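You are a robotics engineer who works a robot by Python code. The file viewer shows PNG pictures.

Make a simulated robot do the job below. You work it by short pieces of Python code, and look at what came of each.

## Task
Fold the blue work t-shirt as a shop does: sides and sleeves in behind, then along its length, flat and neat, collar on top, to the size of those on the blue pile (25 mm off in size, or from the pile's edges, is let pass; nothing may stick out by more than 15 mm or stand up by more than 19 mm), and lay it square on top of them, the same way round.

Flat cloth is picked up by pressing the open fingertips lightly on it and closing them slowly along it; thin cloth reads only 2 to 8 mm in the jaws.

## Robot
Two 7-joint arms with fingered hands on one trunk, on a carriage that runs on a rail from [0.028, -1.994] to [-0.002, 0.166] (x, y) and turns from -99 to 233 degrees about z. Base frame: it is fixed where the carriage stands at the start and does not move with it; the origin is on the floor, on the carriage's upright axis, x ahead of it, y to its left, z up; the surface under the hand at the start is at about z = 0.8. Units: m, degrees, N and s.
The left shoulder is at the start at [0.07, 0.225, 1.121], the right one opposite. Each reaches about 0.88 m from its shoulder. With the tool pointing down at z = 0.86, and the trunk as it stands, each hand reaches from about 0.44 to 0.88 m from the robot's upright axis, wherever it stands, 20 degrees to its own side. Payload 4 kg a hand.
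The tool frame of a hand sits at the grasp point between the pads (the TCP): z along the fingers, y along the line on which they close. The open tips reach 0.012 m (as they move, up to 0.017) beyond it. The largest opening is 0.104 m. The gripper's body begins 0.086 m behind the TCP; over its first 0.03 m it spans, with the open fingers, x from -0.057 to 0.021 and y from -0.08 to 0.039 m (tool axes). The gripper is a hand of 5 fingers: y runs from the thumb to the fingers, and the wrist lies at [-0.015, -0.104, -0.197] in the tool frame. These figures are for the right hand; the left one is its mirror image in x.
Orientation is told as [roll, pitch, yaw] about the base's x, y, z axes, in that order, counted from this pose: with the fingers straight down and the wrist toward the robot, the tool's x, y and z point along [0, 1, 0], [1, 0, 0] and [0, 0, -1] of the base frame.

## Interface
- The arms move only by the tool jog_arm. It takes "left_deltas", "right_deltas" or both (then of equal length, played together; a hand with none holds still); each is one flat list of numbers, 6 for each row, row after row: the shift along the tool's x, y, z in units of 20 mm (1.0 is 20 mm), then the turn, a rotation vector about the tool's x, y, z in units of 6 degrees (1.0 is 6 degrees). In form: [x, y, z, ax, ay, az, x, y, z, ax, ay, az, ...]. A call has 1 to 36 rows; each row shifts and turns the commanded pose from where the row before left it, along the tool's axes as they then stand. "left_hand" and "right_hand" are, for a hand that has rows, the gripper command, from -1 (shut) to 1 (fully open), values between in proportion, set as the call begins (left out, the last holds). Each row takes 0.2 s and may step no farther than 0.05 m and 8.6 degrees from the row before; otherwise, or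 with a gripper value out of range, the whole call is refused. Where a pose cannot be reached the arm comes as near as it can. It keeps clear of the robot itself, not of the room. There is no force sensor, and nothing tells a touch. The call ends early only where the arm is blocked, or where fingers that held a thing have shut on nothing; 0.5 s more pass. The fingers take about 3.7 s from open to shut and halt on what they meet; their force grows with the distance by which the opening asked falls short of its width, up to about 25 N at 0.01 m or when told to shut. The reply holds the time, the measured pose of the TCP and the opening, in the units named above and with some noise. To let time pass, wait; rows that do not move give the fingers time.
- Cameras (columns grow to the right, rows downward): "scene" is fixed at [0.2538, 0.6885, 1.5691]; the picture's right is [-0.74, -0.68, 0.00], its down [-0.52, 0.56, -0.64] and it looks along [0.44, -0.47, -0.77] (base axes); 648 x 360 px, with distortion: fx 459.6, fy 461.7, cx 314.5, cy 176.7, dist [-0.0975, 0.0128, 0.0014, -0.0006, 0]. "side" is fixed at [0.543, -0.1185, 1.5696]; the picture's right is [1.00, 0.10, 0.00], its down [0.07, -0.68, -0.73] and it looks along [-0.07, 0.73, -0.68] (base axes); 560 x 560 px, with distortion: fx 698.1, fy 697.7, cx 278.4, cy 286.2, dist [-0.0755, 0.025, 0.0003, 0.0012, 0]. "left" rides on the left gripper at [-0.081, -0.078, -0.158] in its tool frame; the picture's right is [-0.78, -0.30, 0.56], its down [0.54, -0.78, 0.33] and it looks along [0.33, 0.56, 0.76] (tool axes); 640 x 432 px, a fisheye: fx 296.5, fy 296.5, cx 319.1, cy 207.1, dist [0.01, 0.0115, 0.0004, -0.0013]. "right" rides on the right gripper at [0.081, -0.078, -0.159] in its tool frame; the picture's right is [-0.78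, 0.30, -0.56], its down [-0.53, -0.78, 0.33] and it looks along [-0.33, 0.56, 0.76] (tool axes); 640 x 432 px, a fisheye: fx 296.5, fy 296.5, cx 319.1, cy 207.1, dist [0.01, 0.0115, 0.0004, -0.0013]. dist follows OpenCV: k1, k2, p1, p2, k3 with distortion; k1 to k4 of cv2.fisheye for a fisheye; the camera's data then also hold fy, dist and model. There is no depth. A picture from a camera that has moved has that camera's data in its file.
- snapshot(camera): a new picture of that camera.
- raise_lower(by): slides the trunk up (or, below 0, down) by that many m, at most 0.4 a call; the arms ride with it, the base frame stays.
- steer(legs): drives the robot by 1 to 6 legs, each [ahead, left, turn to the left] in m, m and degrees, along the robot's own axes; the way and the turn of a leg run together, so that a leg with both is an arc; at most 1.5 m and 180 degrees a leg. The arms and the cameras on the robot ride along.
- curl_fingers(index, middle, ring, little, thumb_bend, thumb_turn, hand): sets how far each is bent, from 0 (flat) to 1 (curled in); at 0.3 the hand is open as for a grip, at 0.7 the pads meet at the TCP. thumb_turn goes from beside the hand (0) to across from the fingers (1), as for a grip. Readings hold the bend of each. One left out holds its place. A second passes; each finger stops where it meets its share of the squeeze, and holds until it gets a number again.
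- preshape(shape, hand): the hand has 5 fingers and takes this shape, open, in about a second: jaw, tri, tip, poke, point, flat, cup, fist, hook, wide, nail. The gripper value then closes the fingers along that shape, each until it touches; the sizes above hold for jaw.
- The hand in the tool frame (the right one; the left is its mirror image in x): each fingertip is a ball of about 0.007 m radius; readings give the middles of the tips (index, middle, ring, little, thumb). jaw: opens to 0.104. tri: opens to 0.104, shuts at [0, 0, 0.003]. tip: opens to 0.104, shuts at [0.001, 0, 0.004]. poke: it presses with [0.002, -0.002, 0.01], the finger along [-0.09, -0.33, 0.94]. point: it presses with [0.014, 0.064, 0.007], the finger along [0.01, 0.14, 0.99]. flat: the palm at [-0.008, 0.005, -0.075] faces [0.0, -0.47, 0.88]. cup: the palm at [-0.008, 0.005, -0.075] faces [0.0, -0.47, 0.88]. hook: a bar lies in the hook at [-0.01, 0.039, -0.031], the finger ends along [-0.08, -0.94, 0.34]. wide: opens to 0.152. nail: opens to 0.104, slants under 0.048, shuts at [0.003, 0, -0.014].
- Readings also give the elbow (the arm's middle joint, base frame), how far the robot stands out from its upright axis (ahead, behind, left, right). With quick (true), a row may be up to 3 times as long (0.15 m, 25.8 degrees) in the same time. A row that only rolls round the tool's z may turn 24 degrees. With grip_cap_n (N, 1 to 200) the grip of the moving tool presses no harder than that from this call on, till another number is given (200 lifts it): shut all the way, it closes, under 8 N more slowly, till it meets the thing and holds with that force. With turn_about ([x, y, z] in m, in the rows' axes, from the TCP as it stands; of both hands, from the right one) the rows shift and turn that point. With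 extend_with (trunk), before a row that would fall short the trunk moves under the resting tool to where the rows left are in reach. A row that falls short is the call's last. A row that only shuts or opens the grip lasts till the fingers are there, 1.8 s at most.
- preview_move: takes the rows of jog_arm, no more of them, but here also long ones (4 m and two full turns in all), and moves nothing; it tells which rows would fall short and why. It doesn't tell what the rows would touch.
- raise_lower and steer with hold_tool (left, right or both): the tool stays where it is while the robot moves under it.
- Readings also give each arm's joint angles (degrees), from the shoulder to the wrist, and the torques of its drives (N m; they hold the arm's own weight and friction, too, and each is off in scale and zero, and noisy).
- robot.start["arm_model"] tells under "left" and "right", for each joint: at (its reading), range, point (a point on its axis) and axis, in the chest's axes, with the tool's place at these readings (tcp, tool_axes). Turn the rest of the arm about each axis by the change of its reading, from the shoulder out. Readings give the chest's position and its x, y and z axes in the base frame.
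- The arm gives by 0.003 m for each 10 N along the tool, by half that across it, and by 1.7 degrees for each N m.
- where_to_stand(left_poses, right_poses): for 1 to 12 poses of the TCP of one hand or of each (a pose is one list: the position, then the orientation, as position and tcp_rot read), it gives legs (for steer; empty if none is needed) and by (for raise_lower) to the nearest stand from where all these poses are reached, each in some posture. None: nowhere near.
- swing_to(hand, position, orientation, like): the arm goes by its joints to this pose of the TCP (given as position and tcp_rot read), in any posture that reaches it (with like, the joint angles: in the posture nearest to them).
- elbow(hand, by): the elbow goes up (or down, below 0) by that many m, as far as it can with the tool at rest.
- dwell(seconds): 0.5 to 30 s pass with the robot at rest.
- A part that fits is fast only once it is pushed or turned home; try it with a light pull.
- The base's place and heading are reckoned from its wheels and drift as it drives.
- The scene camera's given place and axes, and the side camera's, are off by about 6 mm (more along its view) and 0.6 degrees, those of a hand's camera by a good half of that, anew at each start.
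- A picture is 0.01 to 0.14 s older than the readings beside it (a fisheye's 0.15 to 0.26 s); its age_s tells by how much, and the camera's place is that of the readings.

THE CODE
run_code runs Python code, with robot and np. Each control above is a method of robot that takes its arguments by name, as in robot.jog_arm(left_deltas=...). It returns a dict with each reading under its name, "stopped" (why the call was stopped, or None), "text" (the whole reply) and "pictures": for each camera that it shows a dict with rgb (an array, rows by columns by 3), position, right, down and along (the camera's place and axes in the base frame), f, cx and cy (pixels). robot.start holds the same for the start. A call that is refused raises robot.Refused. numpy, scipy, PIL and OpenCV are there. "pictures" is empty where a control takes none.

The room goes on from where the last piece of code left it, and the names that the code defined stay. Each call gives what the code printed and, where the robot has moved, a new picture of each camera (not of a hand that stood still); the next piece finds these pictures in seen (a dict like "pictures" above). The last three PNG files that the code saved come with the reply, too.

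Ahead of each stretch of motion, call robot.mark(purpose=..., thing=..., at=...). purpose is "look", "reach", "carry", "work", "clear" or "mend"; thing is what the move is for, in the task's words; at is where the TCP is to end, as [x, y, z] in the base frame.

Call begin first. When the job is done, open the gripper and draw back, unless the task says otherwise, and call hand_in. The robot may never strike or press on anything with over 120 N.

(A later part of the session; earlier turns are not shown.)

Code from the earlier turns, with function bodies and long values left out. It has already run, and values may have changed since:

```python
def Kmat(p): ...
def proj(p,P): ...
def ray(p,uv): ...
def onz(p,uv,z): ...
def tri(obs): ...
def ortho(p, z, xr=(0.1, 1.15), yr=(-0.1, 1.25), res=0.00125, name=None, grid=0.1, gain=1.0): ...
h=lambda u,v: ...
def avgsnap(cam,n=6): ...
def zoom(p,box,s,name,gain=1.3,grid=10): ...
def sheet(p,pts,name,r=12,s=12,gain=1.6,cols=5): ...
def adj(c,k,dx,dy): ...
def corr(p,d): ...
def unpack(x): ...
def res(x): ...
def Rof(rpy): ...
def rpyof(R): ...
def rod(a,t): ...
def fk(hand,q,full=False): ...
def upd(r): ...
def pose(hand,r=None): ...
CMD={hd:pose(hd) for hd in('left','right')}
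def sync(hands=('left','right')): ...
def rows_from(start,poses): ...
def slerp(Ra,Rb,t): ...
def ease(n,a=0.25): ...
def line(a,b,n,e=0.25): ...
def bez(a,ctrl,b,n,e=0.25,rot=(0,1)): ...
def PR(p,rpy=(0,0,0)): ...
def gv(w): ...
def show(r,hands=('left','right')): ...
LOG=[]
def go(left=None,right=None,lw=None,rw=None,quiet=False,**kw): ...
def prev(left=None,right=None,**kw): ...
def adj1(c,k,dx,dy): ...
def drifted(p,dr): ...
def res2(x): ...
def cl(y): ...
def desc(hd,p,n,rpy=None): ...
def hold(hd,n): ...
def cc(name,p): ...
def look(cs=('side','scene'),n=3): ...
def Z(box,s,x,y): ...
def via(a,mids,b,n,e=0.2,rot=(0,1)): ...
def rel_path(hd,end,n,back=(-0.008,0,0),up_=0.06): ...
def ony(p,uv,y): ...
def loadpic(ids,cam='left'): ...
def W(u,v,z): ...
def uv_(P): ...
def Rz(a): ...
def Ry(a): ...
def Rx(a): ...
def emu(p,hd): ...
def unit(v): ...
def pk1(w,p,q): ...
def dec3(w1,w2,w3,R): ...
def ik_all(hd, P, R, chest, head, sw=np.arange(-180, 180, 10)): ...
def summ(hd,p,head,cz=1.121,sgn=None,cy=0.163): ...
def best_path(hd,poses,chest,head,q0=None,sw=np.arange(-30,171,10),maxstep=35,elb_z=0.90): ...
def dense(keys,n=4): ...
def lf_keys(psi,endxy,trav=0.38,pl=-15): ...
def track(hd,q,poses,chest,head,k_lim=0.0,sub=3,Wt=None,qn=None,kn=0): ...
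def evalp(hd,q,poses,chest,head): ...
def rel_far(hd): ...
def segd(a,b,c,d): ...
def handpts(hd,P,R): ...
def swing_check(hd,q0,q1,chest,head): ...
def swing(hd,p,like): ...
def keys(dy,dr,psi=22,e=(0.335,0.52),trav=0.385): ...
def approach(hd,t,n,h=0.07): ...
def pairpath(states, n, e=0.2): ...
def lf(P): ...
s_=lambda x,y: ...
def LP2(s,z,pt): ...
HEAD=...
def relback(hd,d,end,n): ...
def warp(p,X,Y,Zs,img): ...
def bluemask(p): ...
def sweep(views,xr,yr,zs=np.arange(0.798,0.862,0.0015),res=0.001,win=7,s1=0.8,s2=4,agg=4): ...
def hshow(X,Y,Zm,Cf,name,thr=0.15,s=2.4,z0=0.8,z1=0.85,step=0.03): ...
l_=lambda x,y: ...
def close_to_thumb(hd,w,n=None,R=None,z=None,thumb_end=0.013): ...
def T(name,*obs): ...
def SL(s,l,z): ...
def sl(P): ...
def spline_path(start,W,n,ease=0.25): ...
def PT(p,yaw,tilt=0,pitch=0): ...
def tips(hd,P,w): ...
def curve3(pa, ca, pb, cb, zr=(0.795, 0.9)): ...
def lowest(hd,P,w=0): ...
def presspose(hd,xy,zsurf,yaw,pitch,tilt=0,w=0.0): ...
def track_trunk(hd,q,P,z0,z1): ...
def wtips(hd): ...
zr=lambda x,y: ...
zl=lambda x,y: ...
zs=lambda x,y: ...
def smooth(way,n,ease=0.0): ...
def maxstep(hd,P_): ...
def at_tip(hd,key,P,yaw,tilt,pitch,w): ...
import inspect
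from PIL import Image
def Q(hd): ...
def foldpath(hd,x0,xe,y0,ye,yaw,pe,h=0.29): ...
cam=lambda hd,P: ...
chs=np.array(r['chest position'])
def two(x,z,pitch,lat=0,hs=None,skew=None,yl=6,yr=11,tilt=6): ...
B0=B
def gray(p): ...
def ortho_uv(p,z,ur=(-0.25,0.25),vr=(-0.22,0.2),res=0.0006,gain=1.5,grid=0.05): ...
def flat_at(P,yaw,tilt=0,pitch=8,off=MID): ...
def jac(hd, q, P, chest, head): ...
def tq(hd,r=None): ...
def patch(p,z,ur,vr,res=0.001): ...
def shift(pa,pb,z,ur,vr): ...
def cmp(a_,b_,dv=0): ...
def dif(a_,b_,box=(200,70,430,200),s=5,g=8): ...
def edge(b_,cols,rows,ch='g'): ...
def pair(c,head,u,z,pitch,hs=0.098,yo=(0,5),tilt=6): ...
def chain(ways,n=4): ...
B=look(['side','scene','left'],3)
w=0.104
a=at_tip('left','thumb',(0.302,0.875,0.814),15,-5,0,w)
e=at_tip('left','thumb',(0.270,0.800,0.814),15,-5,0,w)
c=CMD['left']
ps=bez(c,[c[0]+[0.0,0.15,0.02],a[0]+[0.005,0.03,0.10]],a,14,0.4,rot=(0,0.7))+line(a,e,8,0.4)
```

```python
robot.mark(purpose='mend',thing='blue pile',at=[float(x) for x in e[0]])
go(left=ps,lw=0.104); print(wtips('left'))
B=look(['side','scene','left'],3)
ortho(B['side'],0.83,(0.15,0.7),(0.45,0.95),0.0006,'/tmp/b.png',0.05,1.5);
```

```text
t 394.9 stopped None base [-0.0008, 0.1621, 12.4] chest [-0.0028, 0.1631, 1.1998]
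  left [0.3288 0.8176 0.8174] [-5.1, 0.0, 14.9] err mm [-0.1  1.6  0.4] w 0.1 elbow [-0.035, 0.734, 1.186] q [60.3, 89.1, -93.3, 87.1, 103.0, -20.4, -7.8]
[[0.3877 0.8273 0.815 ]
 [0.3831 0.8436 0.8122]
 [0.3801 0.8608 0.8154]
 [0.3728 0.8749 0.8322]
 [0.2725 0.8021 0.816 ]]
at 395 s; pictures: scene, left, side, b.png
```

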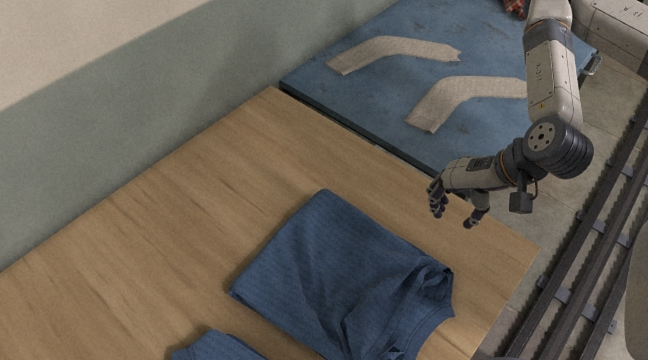

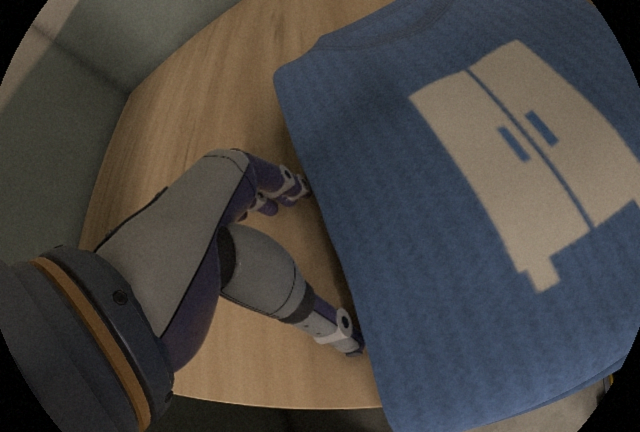

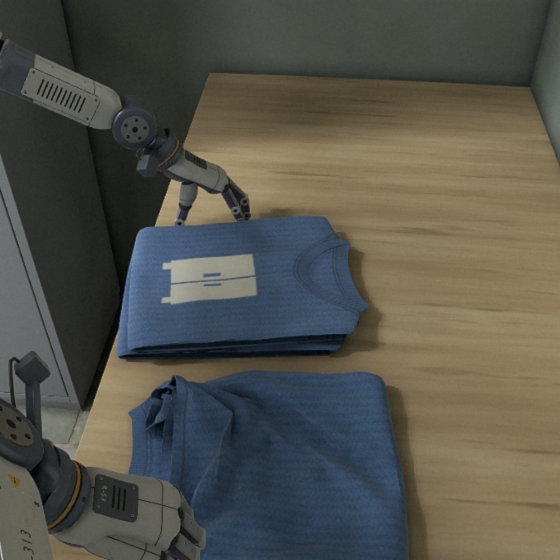

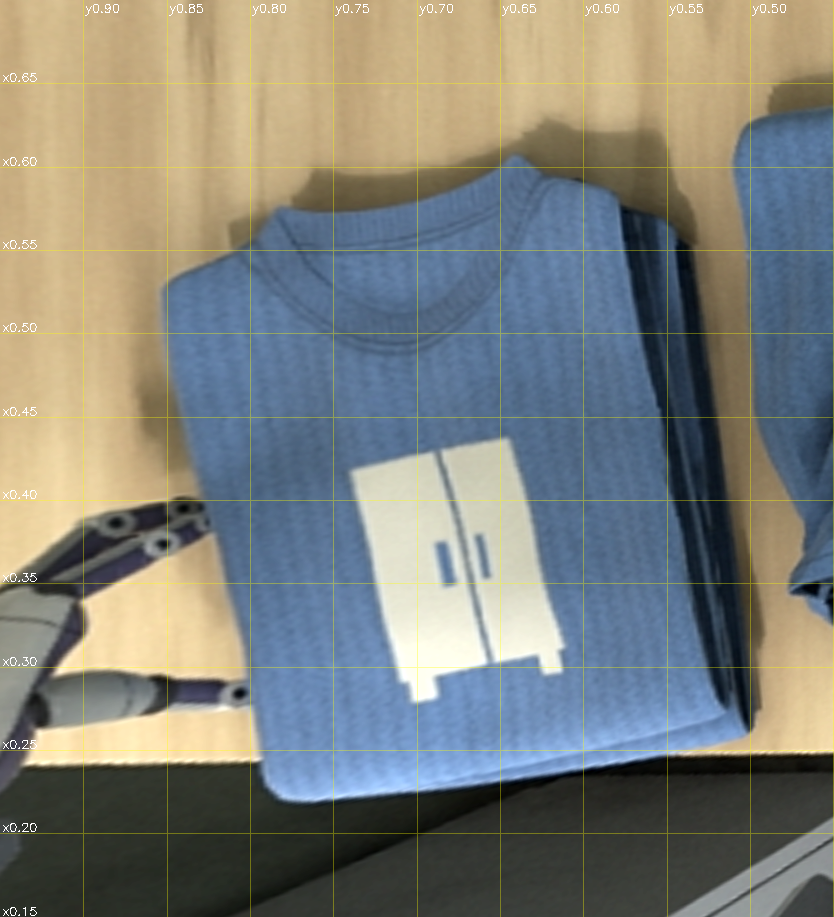

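```python
w=0.104
ct=np.array([0.412,0.678,0]); ht=12.5
Ut=np.array([np.cos(np.radians(ht)),np.sin(np.radians(ht)),0]); Vt=np.array([-Ut[1],Ut[0],0])
a=at_tip('left','idx',ct+0.212*Ut-0.08*Vt+[0,0,0.828],9.5,0,16,w)
e=at_tip('left','idx',ct+0.175*Ut-0.078*Vt+[0,0,0.828],9.5,0,16,w)
print(tips('left',a,w),tips('left',e,w))
c=CMD['left']
ps=bez(c,[c[0]+[-0.005,0.05,0.09],c[0]+[0.12,-0.03,0.13],a[0]+[0.025,0,0.13]],a,14,0.5,rot=(0.2,0.9))+line(a,e,4,0.4)
print(maxstep('left',ps),prev(ps,None)[:60],evalp('left',Q('left'),ps,chs,HEAD)[:2])
for p_ in ps[:15]: t_=tips('left',p_,w); print(t_['thumb'],t_['idx'])
```

```text
{'idx': array([0.6363, 0.6457, 0.828 ]), 'mid': array([0.6335, 0.6625, 0.828 ]), 'ring': array([0.6328, 0.6796, 0.8316]), 'lit': array([0.6348, 0.6952, 0.8438]), 'thumb': array([0.5218, 0.6327, 0.862 ])} {'idx': array([0.5998, 0.6397, 0.828 ]), 'mid': array([0.597 , 0.6565, 0.828 ]), 'ring': array([0.5962, 0.6736, 0.8316]), 'lit': array([0.5982, 0.6891, 0.8438]), 'thumb': array([0.4853, 0.6266, 0.862 ])}
(np.float64(0.05033910375436641), np.float64(2.9707057355322664)) every row is in reach (np.float64(50.96154361664125), np.float64(8.720172019241122e-12))
[0.27   0.8044 0.8226] [0.3875 0.8296 0.8221]
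[0.2724 0.8103 0.8381] [0.3899 0.8355 0.8376]
[0.2819 0.8134 0.8598] [0.3994 0.8386 0.8593]
[0.302  0.8081 0.8828] [0.4195 0.8333 0.8823]
[0.3309 0.794  0.9047] [0.4486 0.8178 0.9005]
[0.3665 0.7717 0.9231] [0.4843 0.7937 0.9138]
[0.4061 0.7436 0.9363] [0.5236 0.7634 0.9214]
[0.4451 0.7129 0.9426] [0.5621 0.7308 0.9221]
[0.4792 0.6838 0.9406] [0.5955 0.6998 0.915 ]
[0.505  0.6595 0.9294] [0.6205 0.674  0.8996]
[0.52   0.6429 0.91  ] [0.6347 0.6563 0.8767]
[0.5242 0.6352 0.8882] [0.6387 0.6483 0.8542]
[0.5233 0.633  0.8715] [0.6378 0.6461 0.8375]
[0.5218 0.6327 0.862 ] [0.6363 0.6457 0.828 ]
[0.5163 0.6318 0.862 ] [0.6308 0.6448 0.828 ]
at 395 s; pictures: scene, side
```

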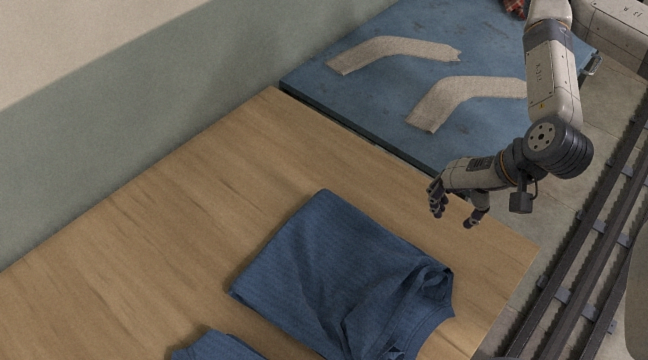

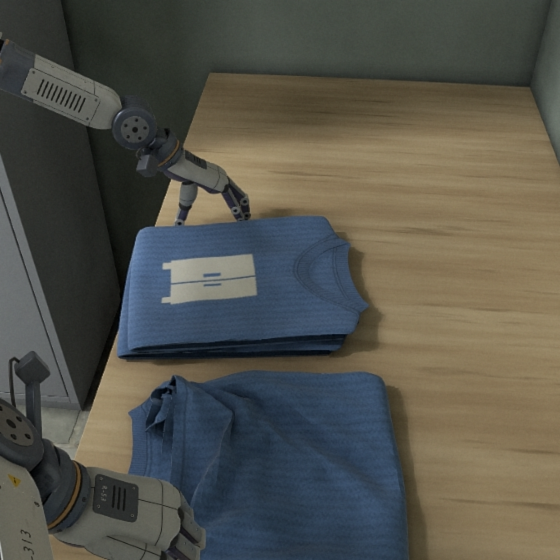

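```python
ps=bez(c,[c[0]+[-0.005,0.05,0.09],c[0]+[0.12,-0.03,0.13],a[0]+[0.025,0,0.13]],a,15,0.5,rot=(0.2,0.9))+line(a,e,4,0.4)
print(maxstep('left',ps))
robot.mark(purpose='mend',thing='blue pile',at=[float(x) for x in e[0]])
go(left=ps); print(wtips('left'))
B=look(['side','scene','left'],3)
ortho(B['side'],0.83,(0.15,0.7),(0.45,0.95),0.0006,'/tmp/b.png',0.05,1.5);
```

```text
(np.float64(0.0469012897723628), np.float64(2.7674178301237076))
t 399.2 stopped None base [-0.0008, 0.1621, 12.4] chest [-0.0026, 0.1629, 1.1988]
  left [0.5435 0.6375 0.8486] [0.1, 15.7, 9.5] err mm [-0.4  1.1  0.5] w 0.1 elbow [0.185, 0.688, 1.139] q [75.0, 49.9, -88.8, 73.4, 74.6, -57.8, 24.7]
[[0.6    0.6414 0.8297]
 [0.5967 0.6582 0.8286]
 [0.5966 0.6754 0.8327]
 [0.5959 0.6894 0.8512]
 [0.4859 0.627  0.8635]]
at 399 s; pictures: scene, left, side, b.png
```

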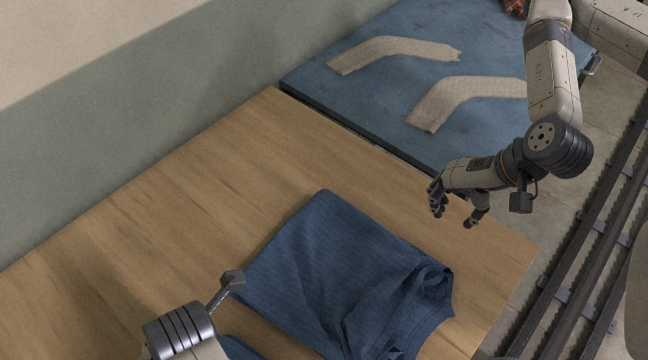

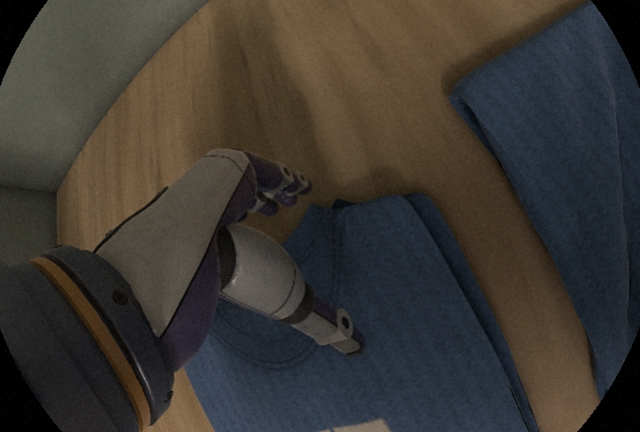

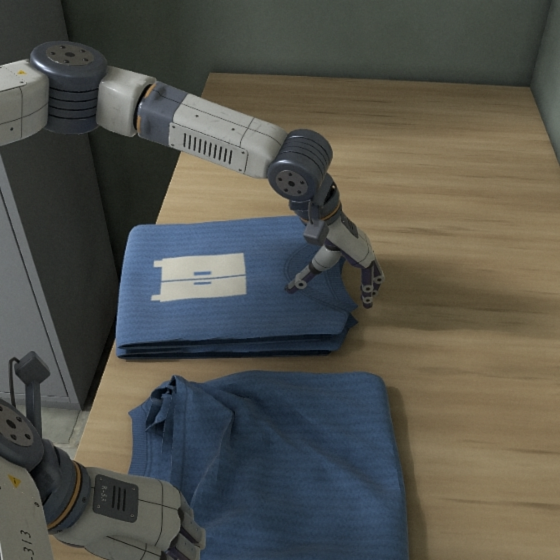

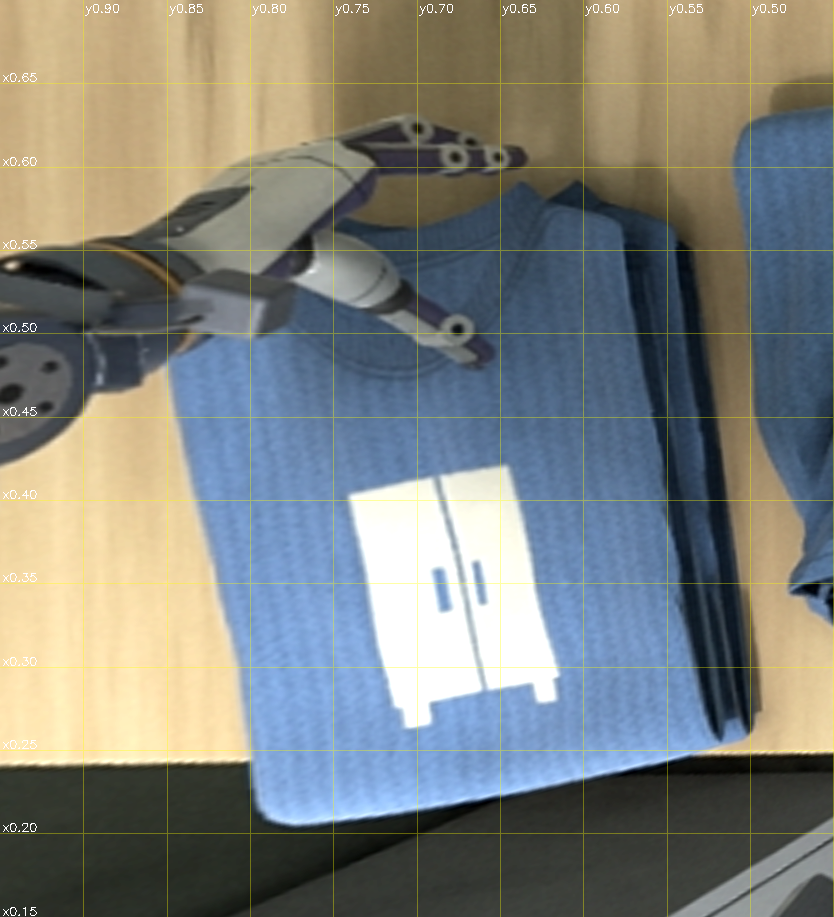

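```python
c=CMD['left']
e=PT((0.385,0.465,0.93),6,-6,3)
ps=bez(c,[c[0]+[0.02,0.003,0.07],e[0]+[0.08,0.08,0.02]],e,11,0.5)
print(maxstep('left',ps),prev(ps,None)[:60])
robot.mark(purpose='reach',thing='blue work t-shirt',at=[float(x) for x in e[0]])
go(left=ps)
B=look(['side','scene','left','right'],4)
ims=[ortho(B[k],0.815,(0.26,0.70),(0.16,0.56),0.0008,None,0.05,g) for k,g in (('side',1.9),('scene',2.2))]
Image.fromarray(np.hstack(ims)).save('/tmp/a.png')
zoom(B['left'],(200,0,640,432),2.4,'/tmp/b.png',2.8)
zoom(B['right'],(0,0,440,432),2.4,'/tmp/c.png',2.2)
```

```text
(np.float64(0.041396084298677506), np.float64(2.148752345300781)) every row is in reach
t 401.9 stopped None base [-0.0008, 0.1621, 12.4] chest [-0.0027, 0.163, 1.1991]
  left [0.3841 0.4662 0.9305] [-6.1, 3.1, 6.1] err mm [-0.9  1.2  0.5] w 0.0989 elbow [0.077, 0.731, 1.165] q [75.0, 70.1, -88.5, 134.3, 48.9, -63.9, 68.6]
at 402 s; pictures: scene, left, side, a.png, b.png, c.png
```

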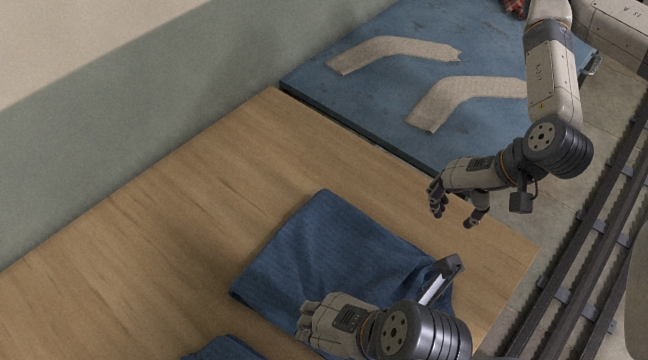

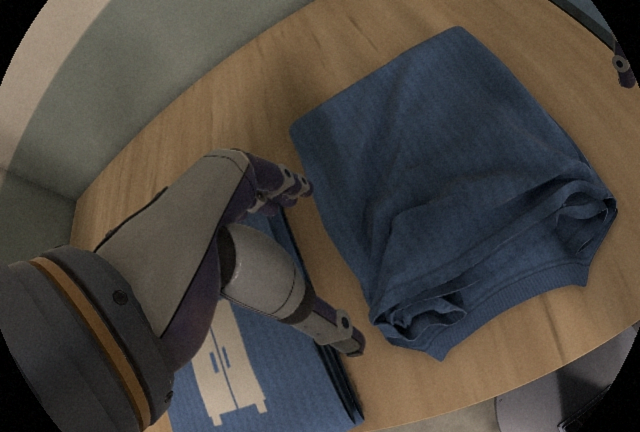

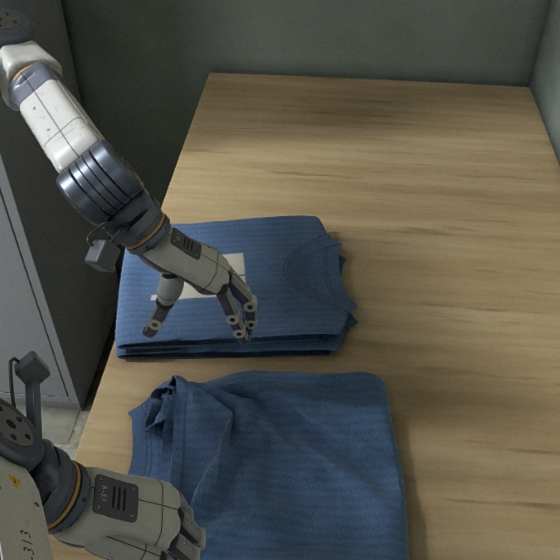

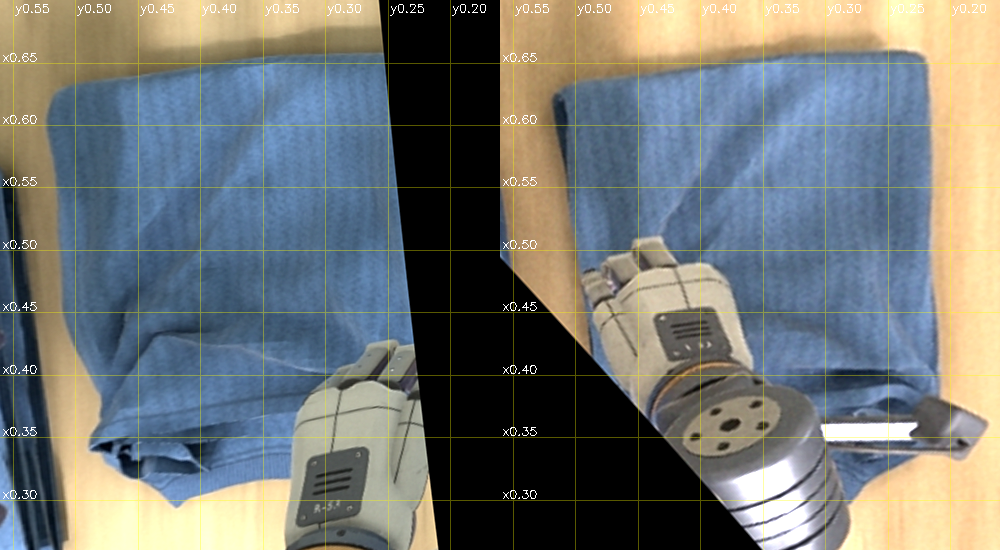

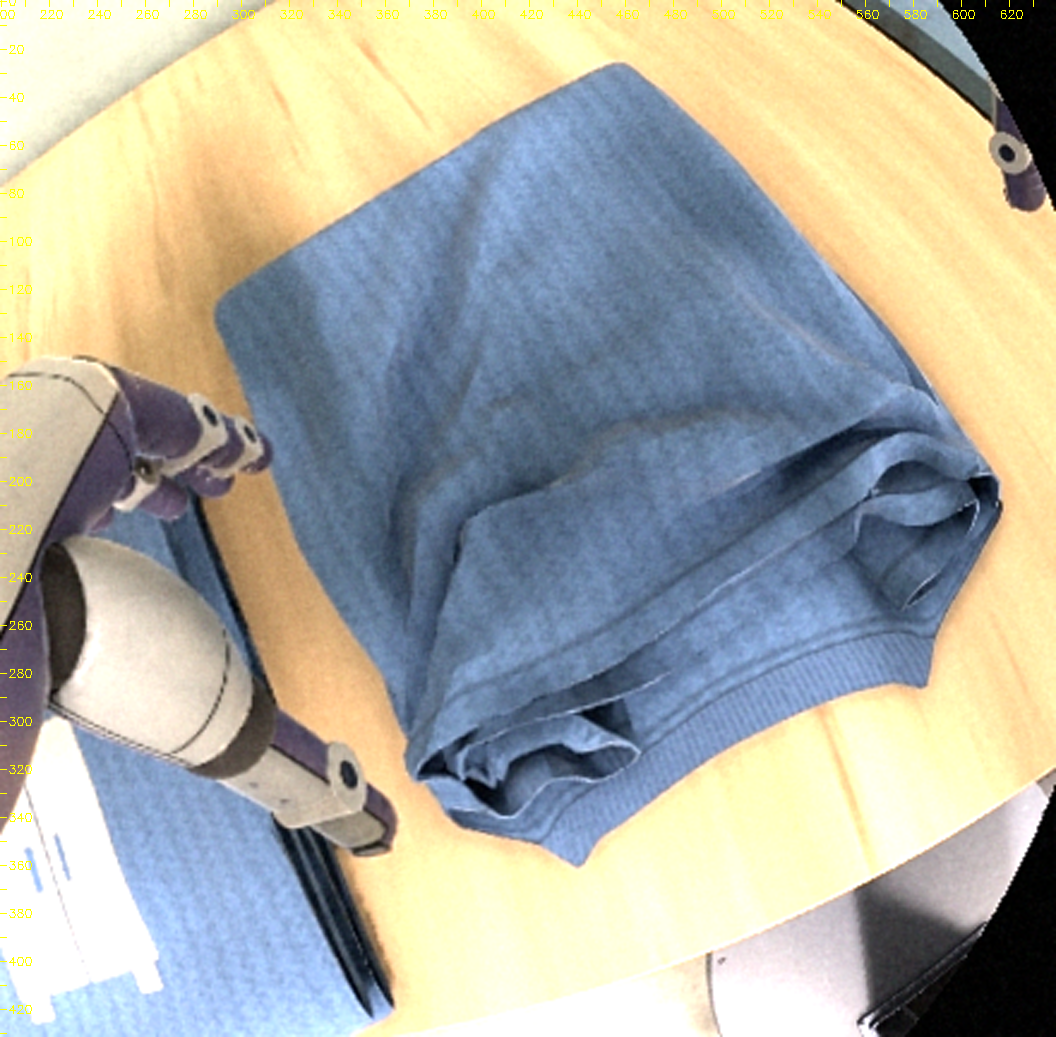

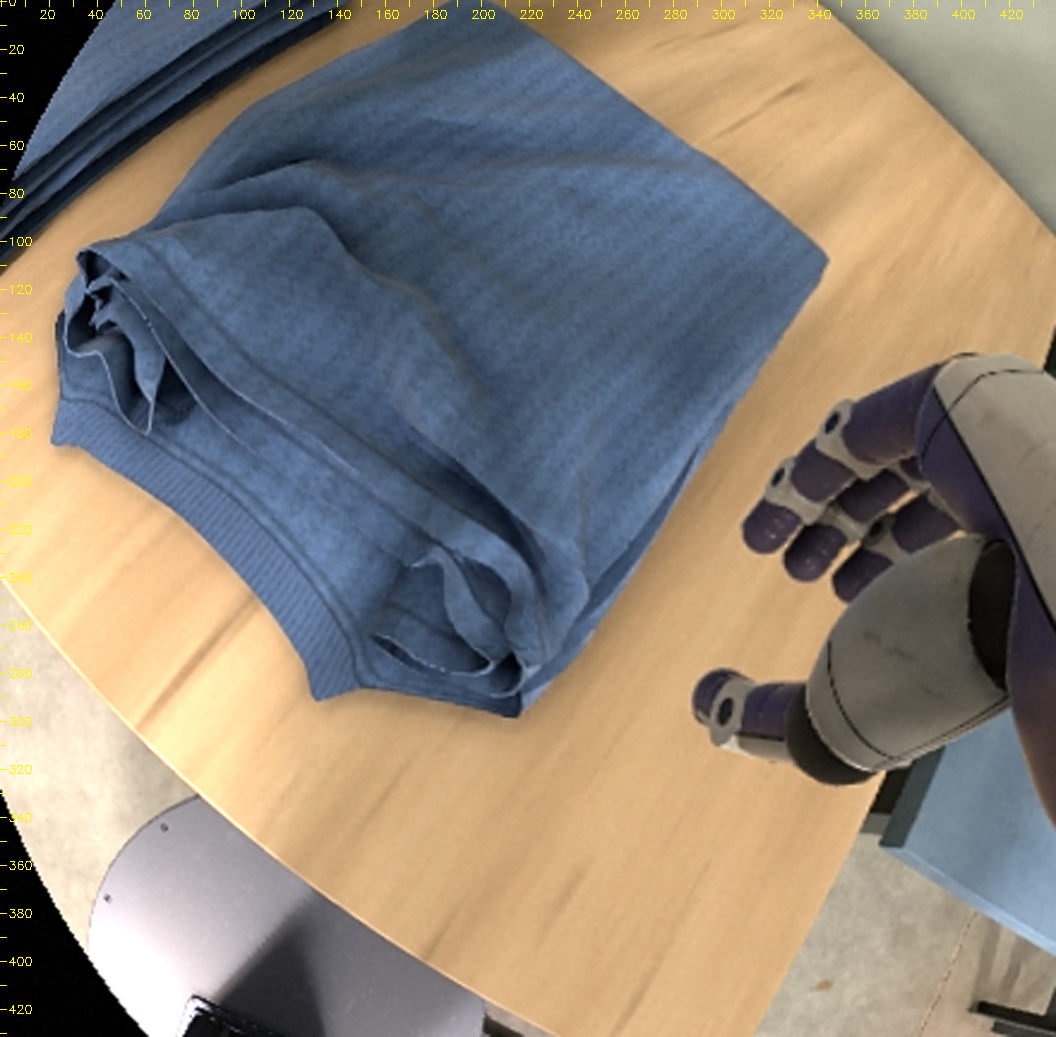

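```python
for r_ in LOG[-40:-12]:
    print(round(r_['time'],1),r_['left_position'],r_['left_tcp_rot'],r_['left_grip_width'],'|',r_['right_position'],r_['right_tcp_rot'],r_['right_grip_width'])
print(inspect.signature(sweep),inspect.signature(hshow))
X,Y,Zm,Cf=sweep([B['left'],B['right'],B['side']],(0.27,0.68),(0.18,0.54),np.arange(0.795,0.86,0.001),0.002)[:4]
hshow(X,Y,Zm,Cf,'/tmp/a.png',s=5,z0=0.80,z1=0.85,step=0.05)
ims=[ortho(B[k],0.812,(0.26,0.48),(0.17,0.53),0.0005,None,0.02,g) for k,g in (('left',2.8),('right',2.2))]
Image.fromarray(np.vstack(ims)).save('/tmp/b.png')
```

```text
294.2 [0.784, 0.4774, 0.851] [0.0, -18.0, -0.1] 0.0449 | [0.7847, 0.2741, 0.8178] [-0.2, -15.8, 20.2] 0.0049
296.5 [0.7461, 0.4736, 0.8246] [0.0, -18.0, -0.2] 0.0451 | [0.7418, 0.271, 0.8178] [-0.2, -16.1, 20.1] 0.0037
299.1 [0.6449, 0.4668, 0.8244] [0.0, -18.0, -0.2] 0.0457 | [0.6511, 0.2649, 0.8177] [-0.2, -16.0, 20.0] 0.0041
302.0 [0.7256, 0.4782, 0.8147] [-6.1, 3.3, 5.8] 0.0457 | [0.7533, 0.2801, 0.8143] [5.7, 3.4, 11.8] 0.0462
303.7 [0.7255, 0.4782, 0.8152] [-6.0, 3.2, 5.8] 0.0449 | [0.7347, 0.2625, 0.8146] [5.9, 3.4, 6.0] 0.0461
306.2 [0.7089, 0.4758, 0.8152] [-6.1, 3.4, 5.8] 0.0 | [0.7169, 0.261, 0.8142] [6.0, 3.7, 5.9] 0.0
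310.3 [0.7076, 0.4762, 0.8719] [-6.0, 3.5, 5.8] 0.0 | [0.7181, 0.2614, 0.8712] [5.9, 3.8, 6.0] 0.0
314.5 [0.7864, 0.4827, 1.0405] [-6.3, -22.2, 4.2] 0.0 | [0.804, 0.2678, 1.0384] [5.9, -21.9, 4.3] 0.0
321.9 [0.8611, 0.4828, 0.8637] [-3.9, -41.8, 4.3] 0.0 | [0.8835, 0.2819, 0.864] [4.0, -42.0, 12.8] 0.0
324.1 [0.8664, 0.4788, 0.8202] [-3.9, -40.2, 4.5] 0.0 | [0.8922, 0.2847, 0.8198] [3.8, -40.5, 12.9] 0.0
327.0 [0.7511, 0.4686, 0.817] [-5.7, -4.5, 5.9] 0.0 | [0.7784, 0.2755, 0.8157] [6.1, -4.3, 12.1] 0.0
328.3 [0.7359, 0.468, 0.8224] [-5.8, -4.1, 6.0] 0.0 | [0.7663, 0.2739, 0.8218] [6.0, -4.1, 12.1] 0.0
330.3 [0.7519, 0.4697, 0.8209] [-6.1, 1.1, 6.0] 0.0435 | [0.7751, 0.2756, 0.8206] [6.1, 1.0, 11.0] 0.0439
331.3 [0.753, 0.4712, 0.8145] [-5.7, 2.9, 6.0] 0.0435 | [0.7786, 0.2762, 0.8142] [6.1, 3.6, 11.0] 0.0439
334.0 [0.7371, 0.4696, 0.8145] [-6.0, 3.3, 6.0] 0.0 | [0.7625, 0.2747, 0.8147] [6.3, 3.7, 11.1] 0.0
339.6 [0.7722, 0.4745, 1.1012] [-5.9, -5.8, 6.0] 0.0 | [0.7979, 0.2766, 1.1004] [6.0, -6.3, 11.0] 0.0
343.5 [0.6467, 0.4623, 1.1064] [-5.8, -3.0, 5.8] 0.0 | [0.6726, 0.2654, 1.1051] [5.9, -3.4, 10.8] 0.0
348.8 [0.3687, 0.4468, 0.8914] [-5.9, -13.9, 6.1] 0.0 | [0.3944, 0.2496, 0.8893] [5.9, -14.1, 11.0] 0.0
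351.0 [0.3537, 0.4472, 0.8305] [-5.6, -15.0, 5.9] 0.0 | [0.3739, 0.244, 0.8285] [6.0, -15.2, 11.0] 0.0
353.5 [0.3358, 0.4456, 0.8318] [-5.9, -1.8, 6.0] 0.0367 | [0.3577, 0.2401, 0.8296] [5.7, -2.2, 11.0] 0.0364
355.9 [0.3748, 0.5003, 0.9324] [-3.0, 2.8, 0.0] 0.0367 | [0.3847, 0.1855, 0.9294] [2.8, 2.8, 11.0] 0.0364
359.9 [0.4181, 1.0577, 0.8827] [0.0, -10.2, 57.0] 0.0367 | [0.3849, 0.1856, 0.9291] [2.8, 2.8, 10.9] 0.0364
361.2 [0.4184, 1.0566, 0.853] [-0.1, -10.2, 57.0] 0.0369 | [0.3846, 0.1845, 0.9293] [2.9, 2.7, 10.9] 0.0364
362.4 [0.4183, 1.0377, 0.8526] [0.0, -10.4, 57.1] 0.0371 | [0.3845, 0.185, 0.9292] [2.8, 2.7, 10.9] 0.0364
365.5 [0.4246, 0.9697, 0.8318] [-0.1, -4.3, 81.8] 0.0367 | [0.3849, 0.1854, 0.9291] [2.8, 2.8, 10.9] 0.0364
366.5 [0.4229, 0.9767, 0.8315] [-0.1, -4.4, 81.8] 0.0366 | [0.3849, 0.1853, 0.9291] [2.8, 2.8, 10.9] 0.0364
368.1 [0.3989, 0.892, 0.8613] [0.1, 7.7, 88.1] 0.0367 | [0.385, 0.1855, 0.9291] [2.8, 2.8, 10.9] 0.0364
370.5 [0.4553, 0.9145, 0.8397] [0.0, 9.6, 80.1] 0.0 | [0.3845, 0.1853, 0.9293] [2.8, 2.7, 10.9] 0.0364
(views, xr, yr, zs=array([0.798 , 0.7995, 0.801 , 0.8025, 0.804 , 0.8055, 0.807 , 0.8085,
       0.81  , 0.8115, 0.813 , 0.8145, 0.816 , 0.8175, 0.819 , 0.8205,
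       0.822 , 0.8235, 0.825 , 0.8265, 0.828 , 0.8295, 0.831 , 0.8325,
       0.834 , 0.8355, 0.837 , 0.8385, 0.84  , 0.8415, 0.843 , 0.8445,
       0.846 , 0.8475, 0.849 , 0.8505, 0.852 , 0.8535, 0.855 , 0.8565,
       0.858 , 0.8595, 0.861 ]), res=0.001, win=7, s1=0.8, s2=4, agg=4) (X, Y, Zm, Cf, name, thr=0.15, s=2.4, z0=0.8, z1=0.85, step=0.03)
at 402 s; pictures: a.png, b.png
```

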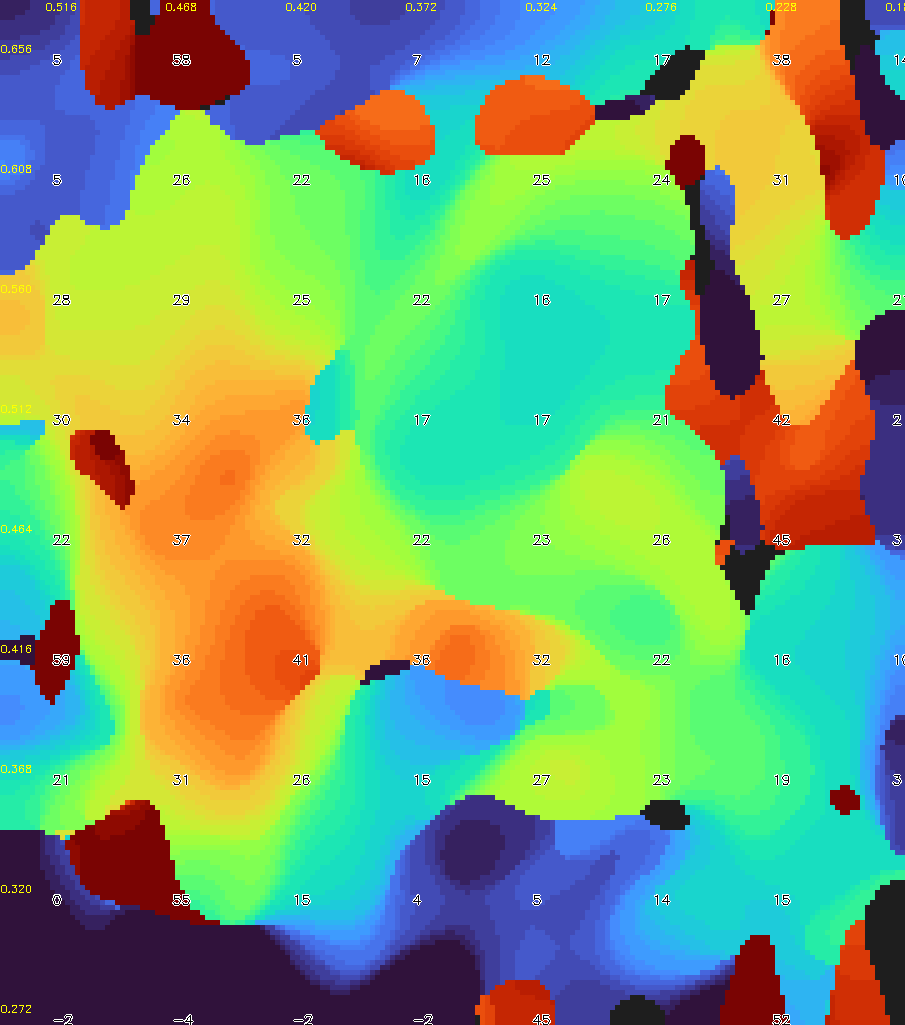

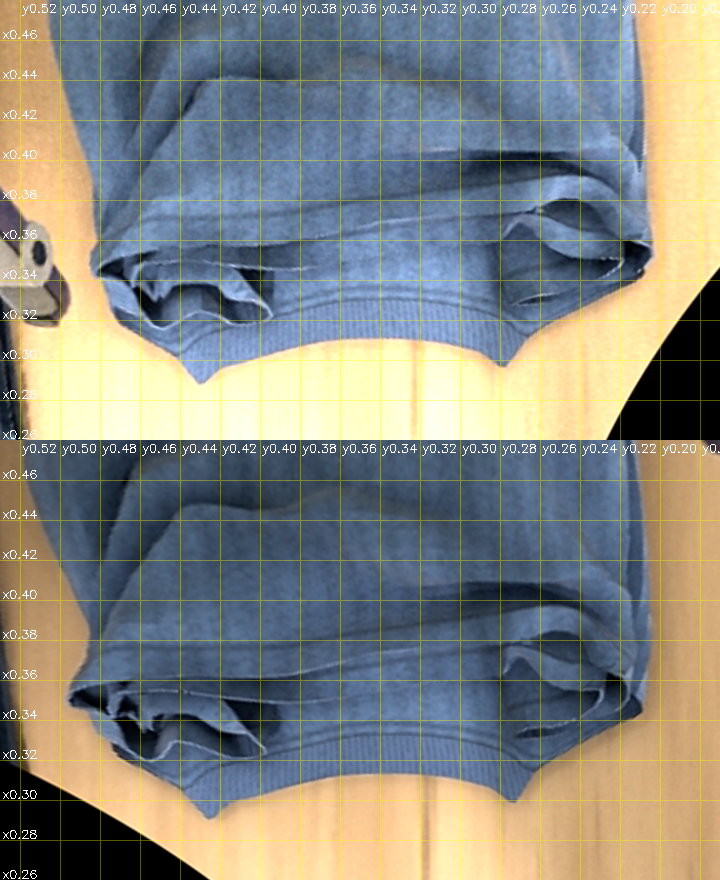

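```python
Cp=np.array([0.405,0.690,0]); hp=10.7
def frame(h): e=np.array([np.cos(np.radians(h)),np.sin(np.radians(h)),0]); return e,np.array([-e[1],e[0],0])
def duo(m,h,pitch,hs=0.110,yo=(-5.5,5.5),tilt=5):
    e,l=frame(h); m=np.array(m,float)
    return PT(m+hs*l,h+yo[0],-tilt,pitch),PT(m-hs*l,h+yo[1],tilt,pitch)
Up,Vp=frame(hp)
def onp(u,z,v=0): return Cp+u*Up+v*Vp+[0,0,z]
for hd_ in (28,31,34):
  for cz in (1.2,1.24):
    for yo in ((-5.5,5.5),(0,5.5)):
        ways=[duo((0.355,0.345,0.875),5.5,0,yo=yo),duo((0.352,0.345,0.812),5.5,-2,yo=yo),duo((0.385,0.348,0.812),5.5,0,yo=yo),duo((0.45,0.355,0.98),5.5,0,yo=yo),duo((0.46,0.355,1.12),5.5,-8,yo=yo),duo(onp(-0.165,1.12),hp,-8,yo=yo),duo(onp(-0.08,1.02),hp,-3,yo=yo),duo(onp(0.02,0.92),hp,5,yo=yo),duo(onp(0.078,0.86),hp,15,yo=yo),duo(onp(0.16,0.865),hp,5,yo=yo)]
        L,R=chain(ways); ch=np.r_[chs[:2],cz]
        a=evalp('left',Q('left'),[ways[0][0]]*3+L,ch,hd_); b=evalp('right',Q('right'),[ways[0][1]]*3+R,ch,hd_)
        print(hd_,cz,yo,'L',round(a[0]),round(a[1],3),a[2][2::4,3].round(),'R',round(b[0]),round(b[1],3),b[2][2::4,3].round())
print(b[2][2::4].round()); print(b[3][2::4].round(2))
```

```text
28 1.2 (-5.5, 5.5) L 0 1.356 [128. 123. 116. 114. 114. 106.  96.  69.  30.   2.] R 0 0.07 [143. 136. 133. 137. 136.  90.  85.  66.  35.   5.]
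28 1.2 (0, 5.5) L 0 1.572 [129. 124. 117. 115. 116. 109.  98.  71.  34.   2.] R 0 0.07 [143. 136. 133. 137. 136.  90.  85.  66.  35.   5.]
28 1.24 (-5.5, 5.5) L 0 1.345 [124. 118. 112. 113. 116. 108.  95.  66.  20.  75.] R 0 1.393 [138. 130. 127. 136. 139.  91.  85.  63.  28.   2.]
28 1.24 (0, 5.5) L 0 1.284 [125. 119. 113. 114. 117. 111.  98.  69.  26.  66.] R 0 1.393 [138. 130. 127. 136. 139.  91.  85.  63.  28.   2.]
31 1.2 (-5.5, 5.5) L 0 1.232 [125. 121. 114. 111. 112. 105.  94.  65.  17.   2.] R 5 0.004 [144. 137. 135. 139. 139.  92.  88.  69.  43.  20.]
31 1.2 (0, 5.5) L 0 1.572 [126. 122. 115. 112. 113. 108.  96.  68.  25.   2.] R 5 0.004 [144. 137. 135. 139. 139.  92.  88.  69.  43.  20.]
31 1.24 (-5.5, 5.5) L 0 1.58 [122. 116. 109. 110. 113. 107.  93.  63.   6.   2.] R 3 0.045 [140. 132. 129. 138. 141.  93.  88.  67.  37.  40.]
31 1.24 (0, 5.5) L 0 1.581 [123. 117. 110. 111. 115. 109.  96.  66.   9.   2.] R 3 0.045 [140. 132. 129. 138. 141.  93.  88.  67.  37.  40.]
34 1.2 (-5.5, 5.5) L 0 1.571 [123. 119. 112. 108. 109. 103.  91.  62.   2.   2.] R 10 0.02 [144. 139. 136. 141. 141.  94.  91.  73.  49.  32.]
34 1.2 (0, 5.5) L 0 0.704 [124. 120. 113. 109. 110. 106.  94.  64.   2.   2.] R 10 0.02 [144. 139. 136. 141. 141.  94.  91.  73.  49.  32.]
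34 1.24 (-5.5, 5.5) L 0 1.098 [120. 114. 107. 107. 111. 105.  91.  59.   2.   2.] R 9 0.0 [142. 133. 131. 140. 143.  96.  90.  71.  44.  23.]
34 1.24 (0, 5.5) L 0 1.558 [121. 115. 108. 108. 112. 108.  94.  62.   2. 144.] R 9 0.0 [142. 133. 131. 140. 143.  96.  90.  71.  44.  23.]
[[  77.   38. -123.  142.   21.  -99.  139.]
 [  70.   35. -129.  133.   12.  -97.  142.]
 [  74.   39. -128.  131.   15.  -88.  138.]
 [ 100.   53. -117.  140.   43.  -85.  119.]
 [ 118.   54. -105.  143.   62.  -94.  111.]
 [ 113.  -14.  -96.   96.   72. -100.  126.]
 [ 102.   -7. -107.   90.   64.  -86.  121.]
 [  90.   -3. -112.   71.   63.  -69.  105.]
 [  80.   -7. -108.   44.   74.  -61.   81.]
 [  77.  -13. -110.   23.   71.  -53.   71.]]
[[ 0.51  0.    1.17]
 [ 0.5   0.02  1.13]
 [ 0.51 -0.01  1.15]
 [ 0.51 -0.08  1.27]
 [ 0.49 -0.1   1.34]
 [ 0.37  0.27  1.36]
 [ 0.42  0.25  1.3 ]
 [ 0.44  0.24  1.23]
 [ 0.42  0.25  1.18]
 [ 0.39  0.27  1.16]]
at 402 s; pictures: none, as the robot has not moved
```

```python
wL,wR=0.080,0.068
def LP(p,pit=-3): return at_tip('left','mid',p,0,-5,pit,wL)
def RP(p,pit=-3): return at_tip('right','mid',p,11,5,pit,wR)
L1,L2,L3=LP((0.397,0.452,0.829)),LP((0.382,0.463,0.819)),LP((0.380,0.464,0.8105))
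R1,R2,R3=RP((0.413,0.241,0.824)),RP((0.405,0.231,0.817)),RP((0.404,0.230,0.8105))
print(tips('left',L3,wL),tips('right',R3,wR))
cl,cr=CMD['left'],CMD['right']
PL=bez(cl,[L1[0]+[0.012,-0.002,0.05]],L1,8,0.3)+line(L1,L2,2,0)+line(L2,L3,2,0.3)
PRr=bez(cr,[R1[0]+[0.008,0.003,0.05]],R1,8,0.3)+line(R1,R2,2,0)+line(R2,R3,2,0.3)
print(maxstep('left',PL),maxstep('right',PRr),prev(PL,PRr)[:200],np.linalg.norm(cam('left',L1)-cam('right',R1)))
robot.mark(purpose='reach',thing='blue work t-shirt',at=[float(x) for x in L3[0]])
go(left=PL,right=PRr,lw=wL,rw=wR)
print(wtips('left'),wtips('right'))
B=look(['side','scene','left','right'],3)
zoom(B['left'],(220,60,640,432),2.4,'/tmp/b.png',2.8)
zoom(B['right'],(0,60,420,432),2.4,'/tmp/c.png',2.2)
```

```text
{'idx': array([0.3799, 0.4471, 0.812 ]), 'mid': array([0.38  , 0.464 , 0.8105]), 'ring': array([0.3809, 0.4813, 0.8131]), 'lit': array([0.3813, 0.4974, 0.8248]), 'thumb': array([0.284 , 0.4531, 0.8075])} {'idx': array([0.4007, 0.2467, 0.812 ]), 'mid': array([0.404 , 0.23  , 0.8105]), 'ring': array([0.4081, 0.2132, 0.8131]), 'lit': array([0.4116, 0.1975, 0.8247]), 'thumb': array([0.3195, 0.2247, 0.8081])}
(np.float64(0.01764668581734102), np.float64(1.389691529430793)) (np.float64(0.01996260397201352), np.float64(1.0092883258271441)) every row is in reach 0.08237924908146699
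t 404.8 stopped None base [-0.0008, 0.1621, 12.4] chest [-0.0034, 0.1626, 1.1998]
  left [0.3334 0.4541 0.8165] [-4.9, -3.7, -0.4] err mm [0.6 0.7 3.5] w 0.0819 elbow [0.047, 0.729, 1.127] q [55.5, 72.0, -98.7, 134.3, 9.3, -49.9, 81.3]
  right [0.3622 0.2332 0.8165] [5.2, -3.4, 11.2] err mm [0.7 0.6 3.2] w 0.0683 elbow [0.442, -0.06, 1.11] q [76.0, 18.0, -120.4, 127.9, 20.2, -91.3, 126.9]
[[0.3814 0.448  0.8164]
 [0.3825 0.465  0.8159]
 [0.3815 0.4808 0.8171]
 [0.3802 0.4969 0.8296]
 [0.2857 0.4545 0.8098]] [[0.4018 0.2479 0.8153]
 [0.4059 0.2316 0.8152]
 [0.4082 0.215  0.816 ]
 [0.4105 0.1988 0.8272]
 [0.3211 0.2254 0.8109]]
at 405 s; pictures: scene, right, left, side, b.png, c.png
```

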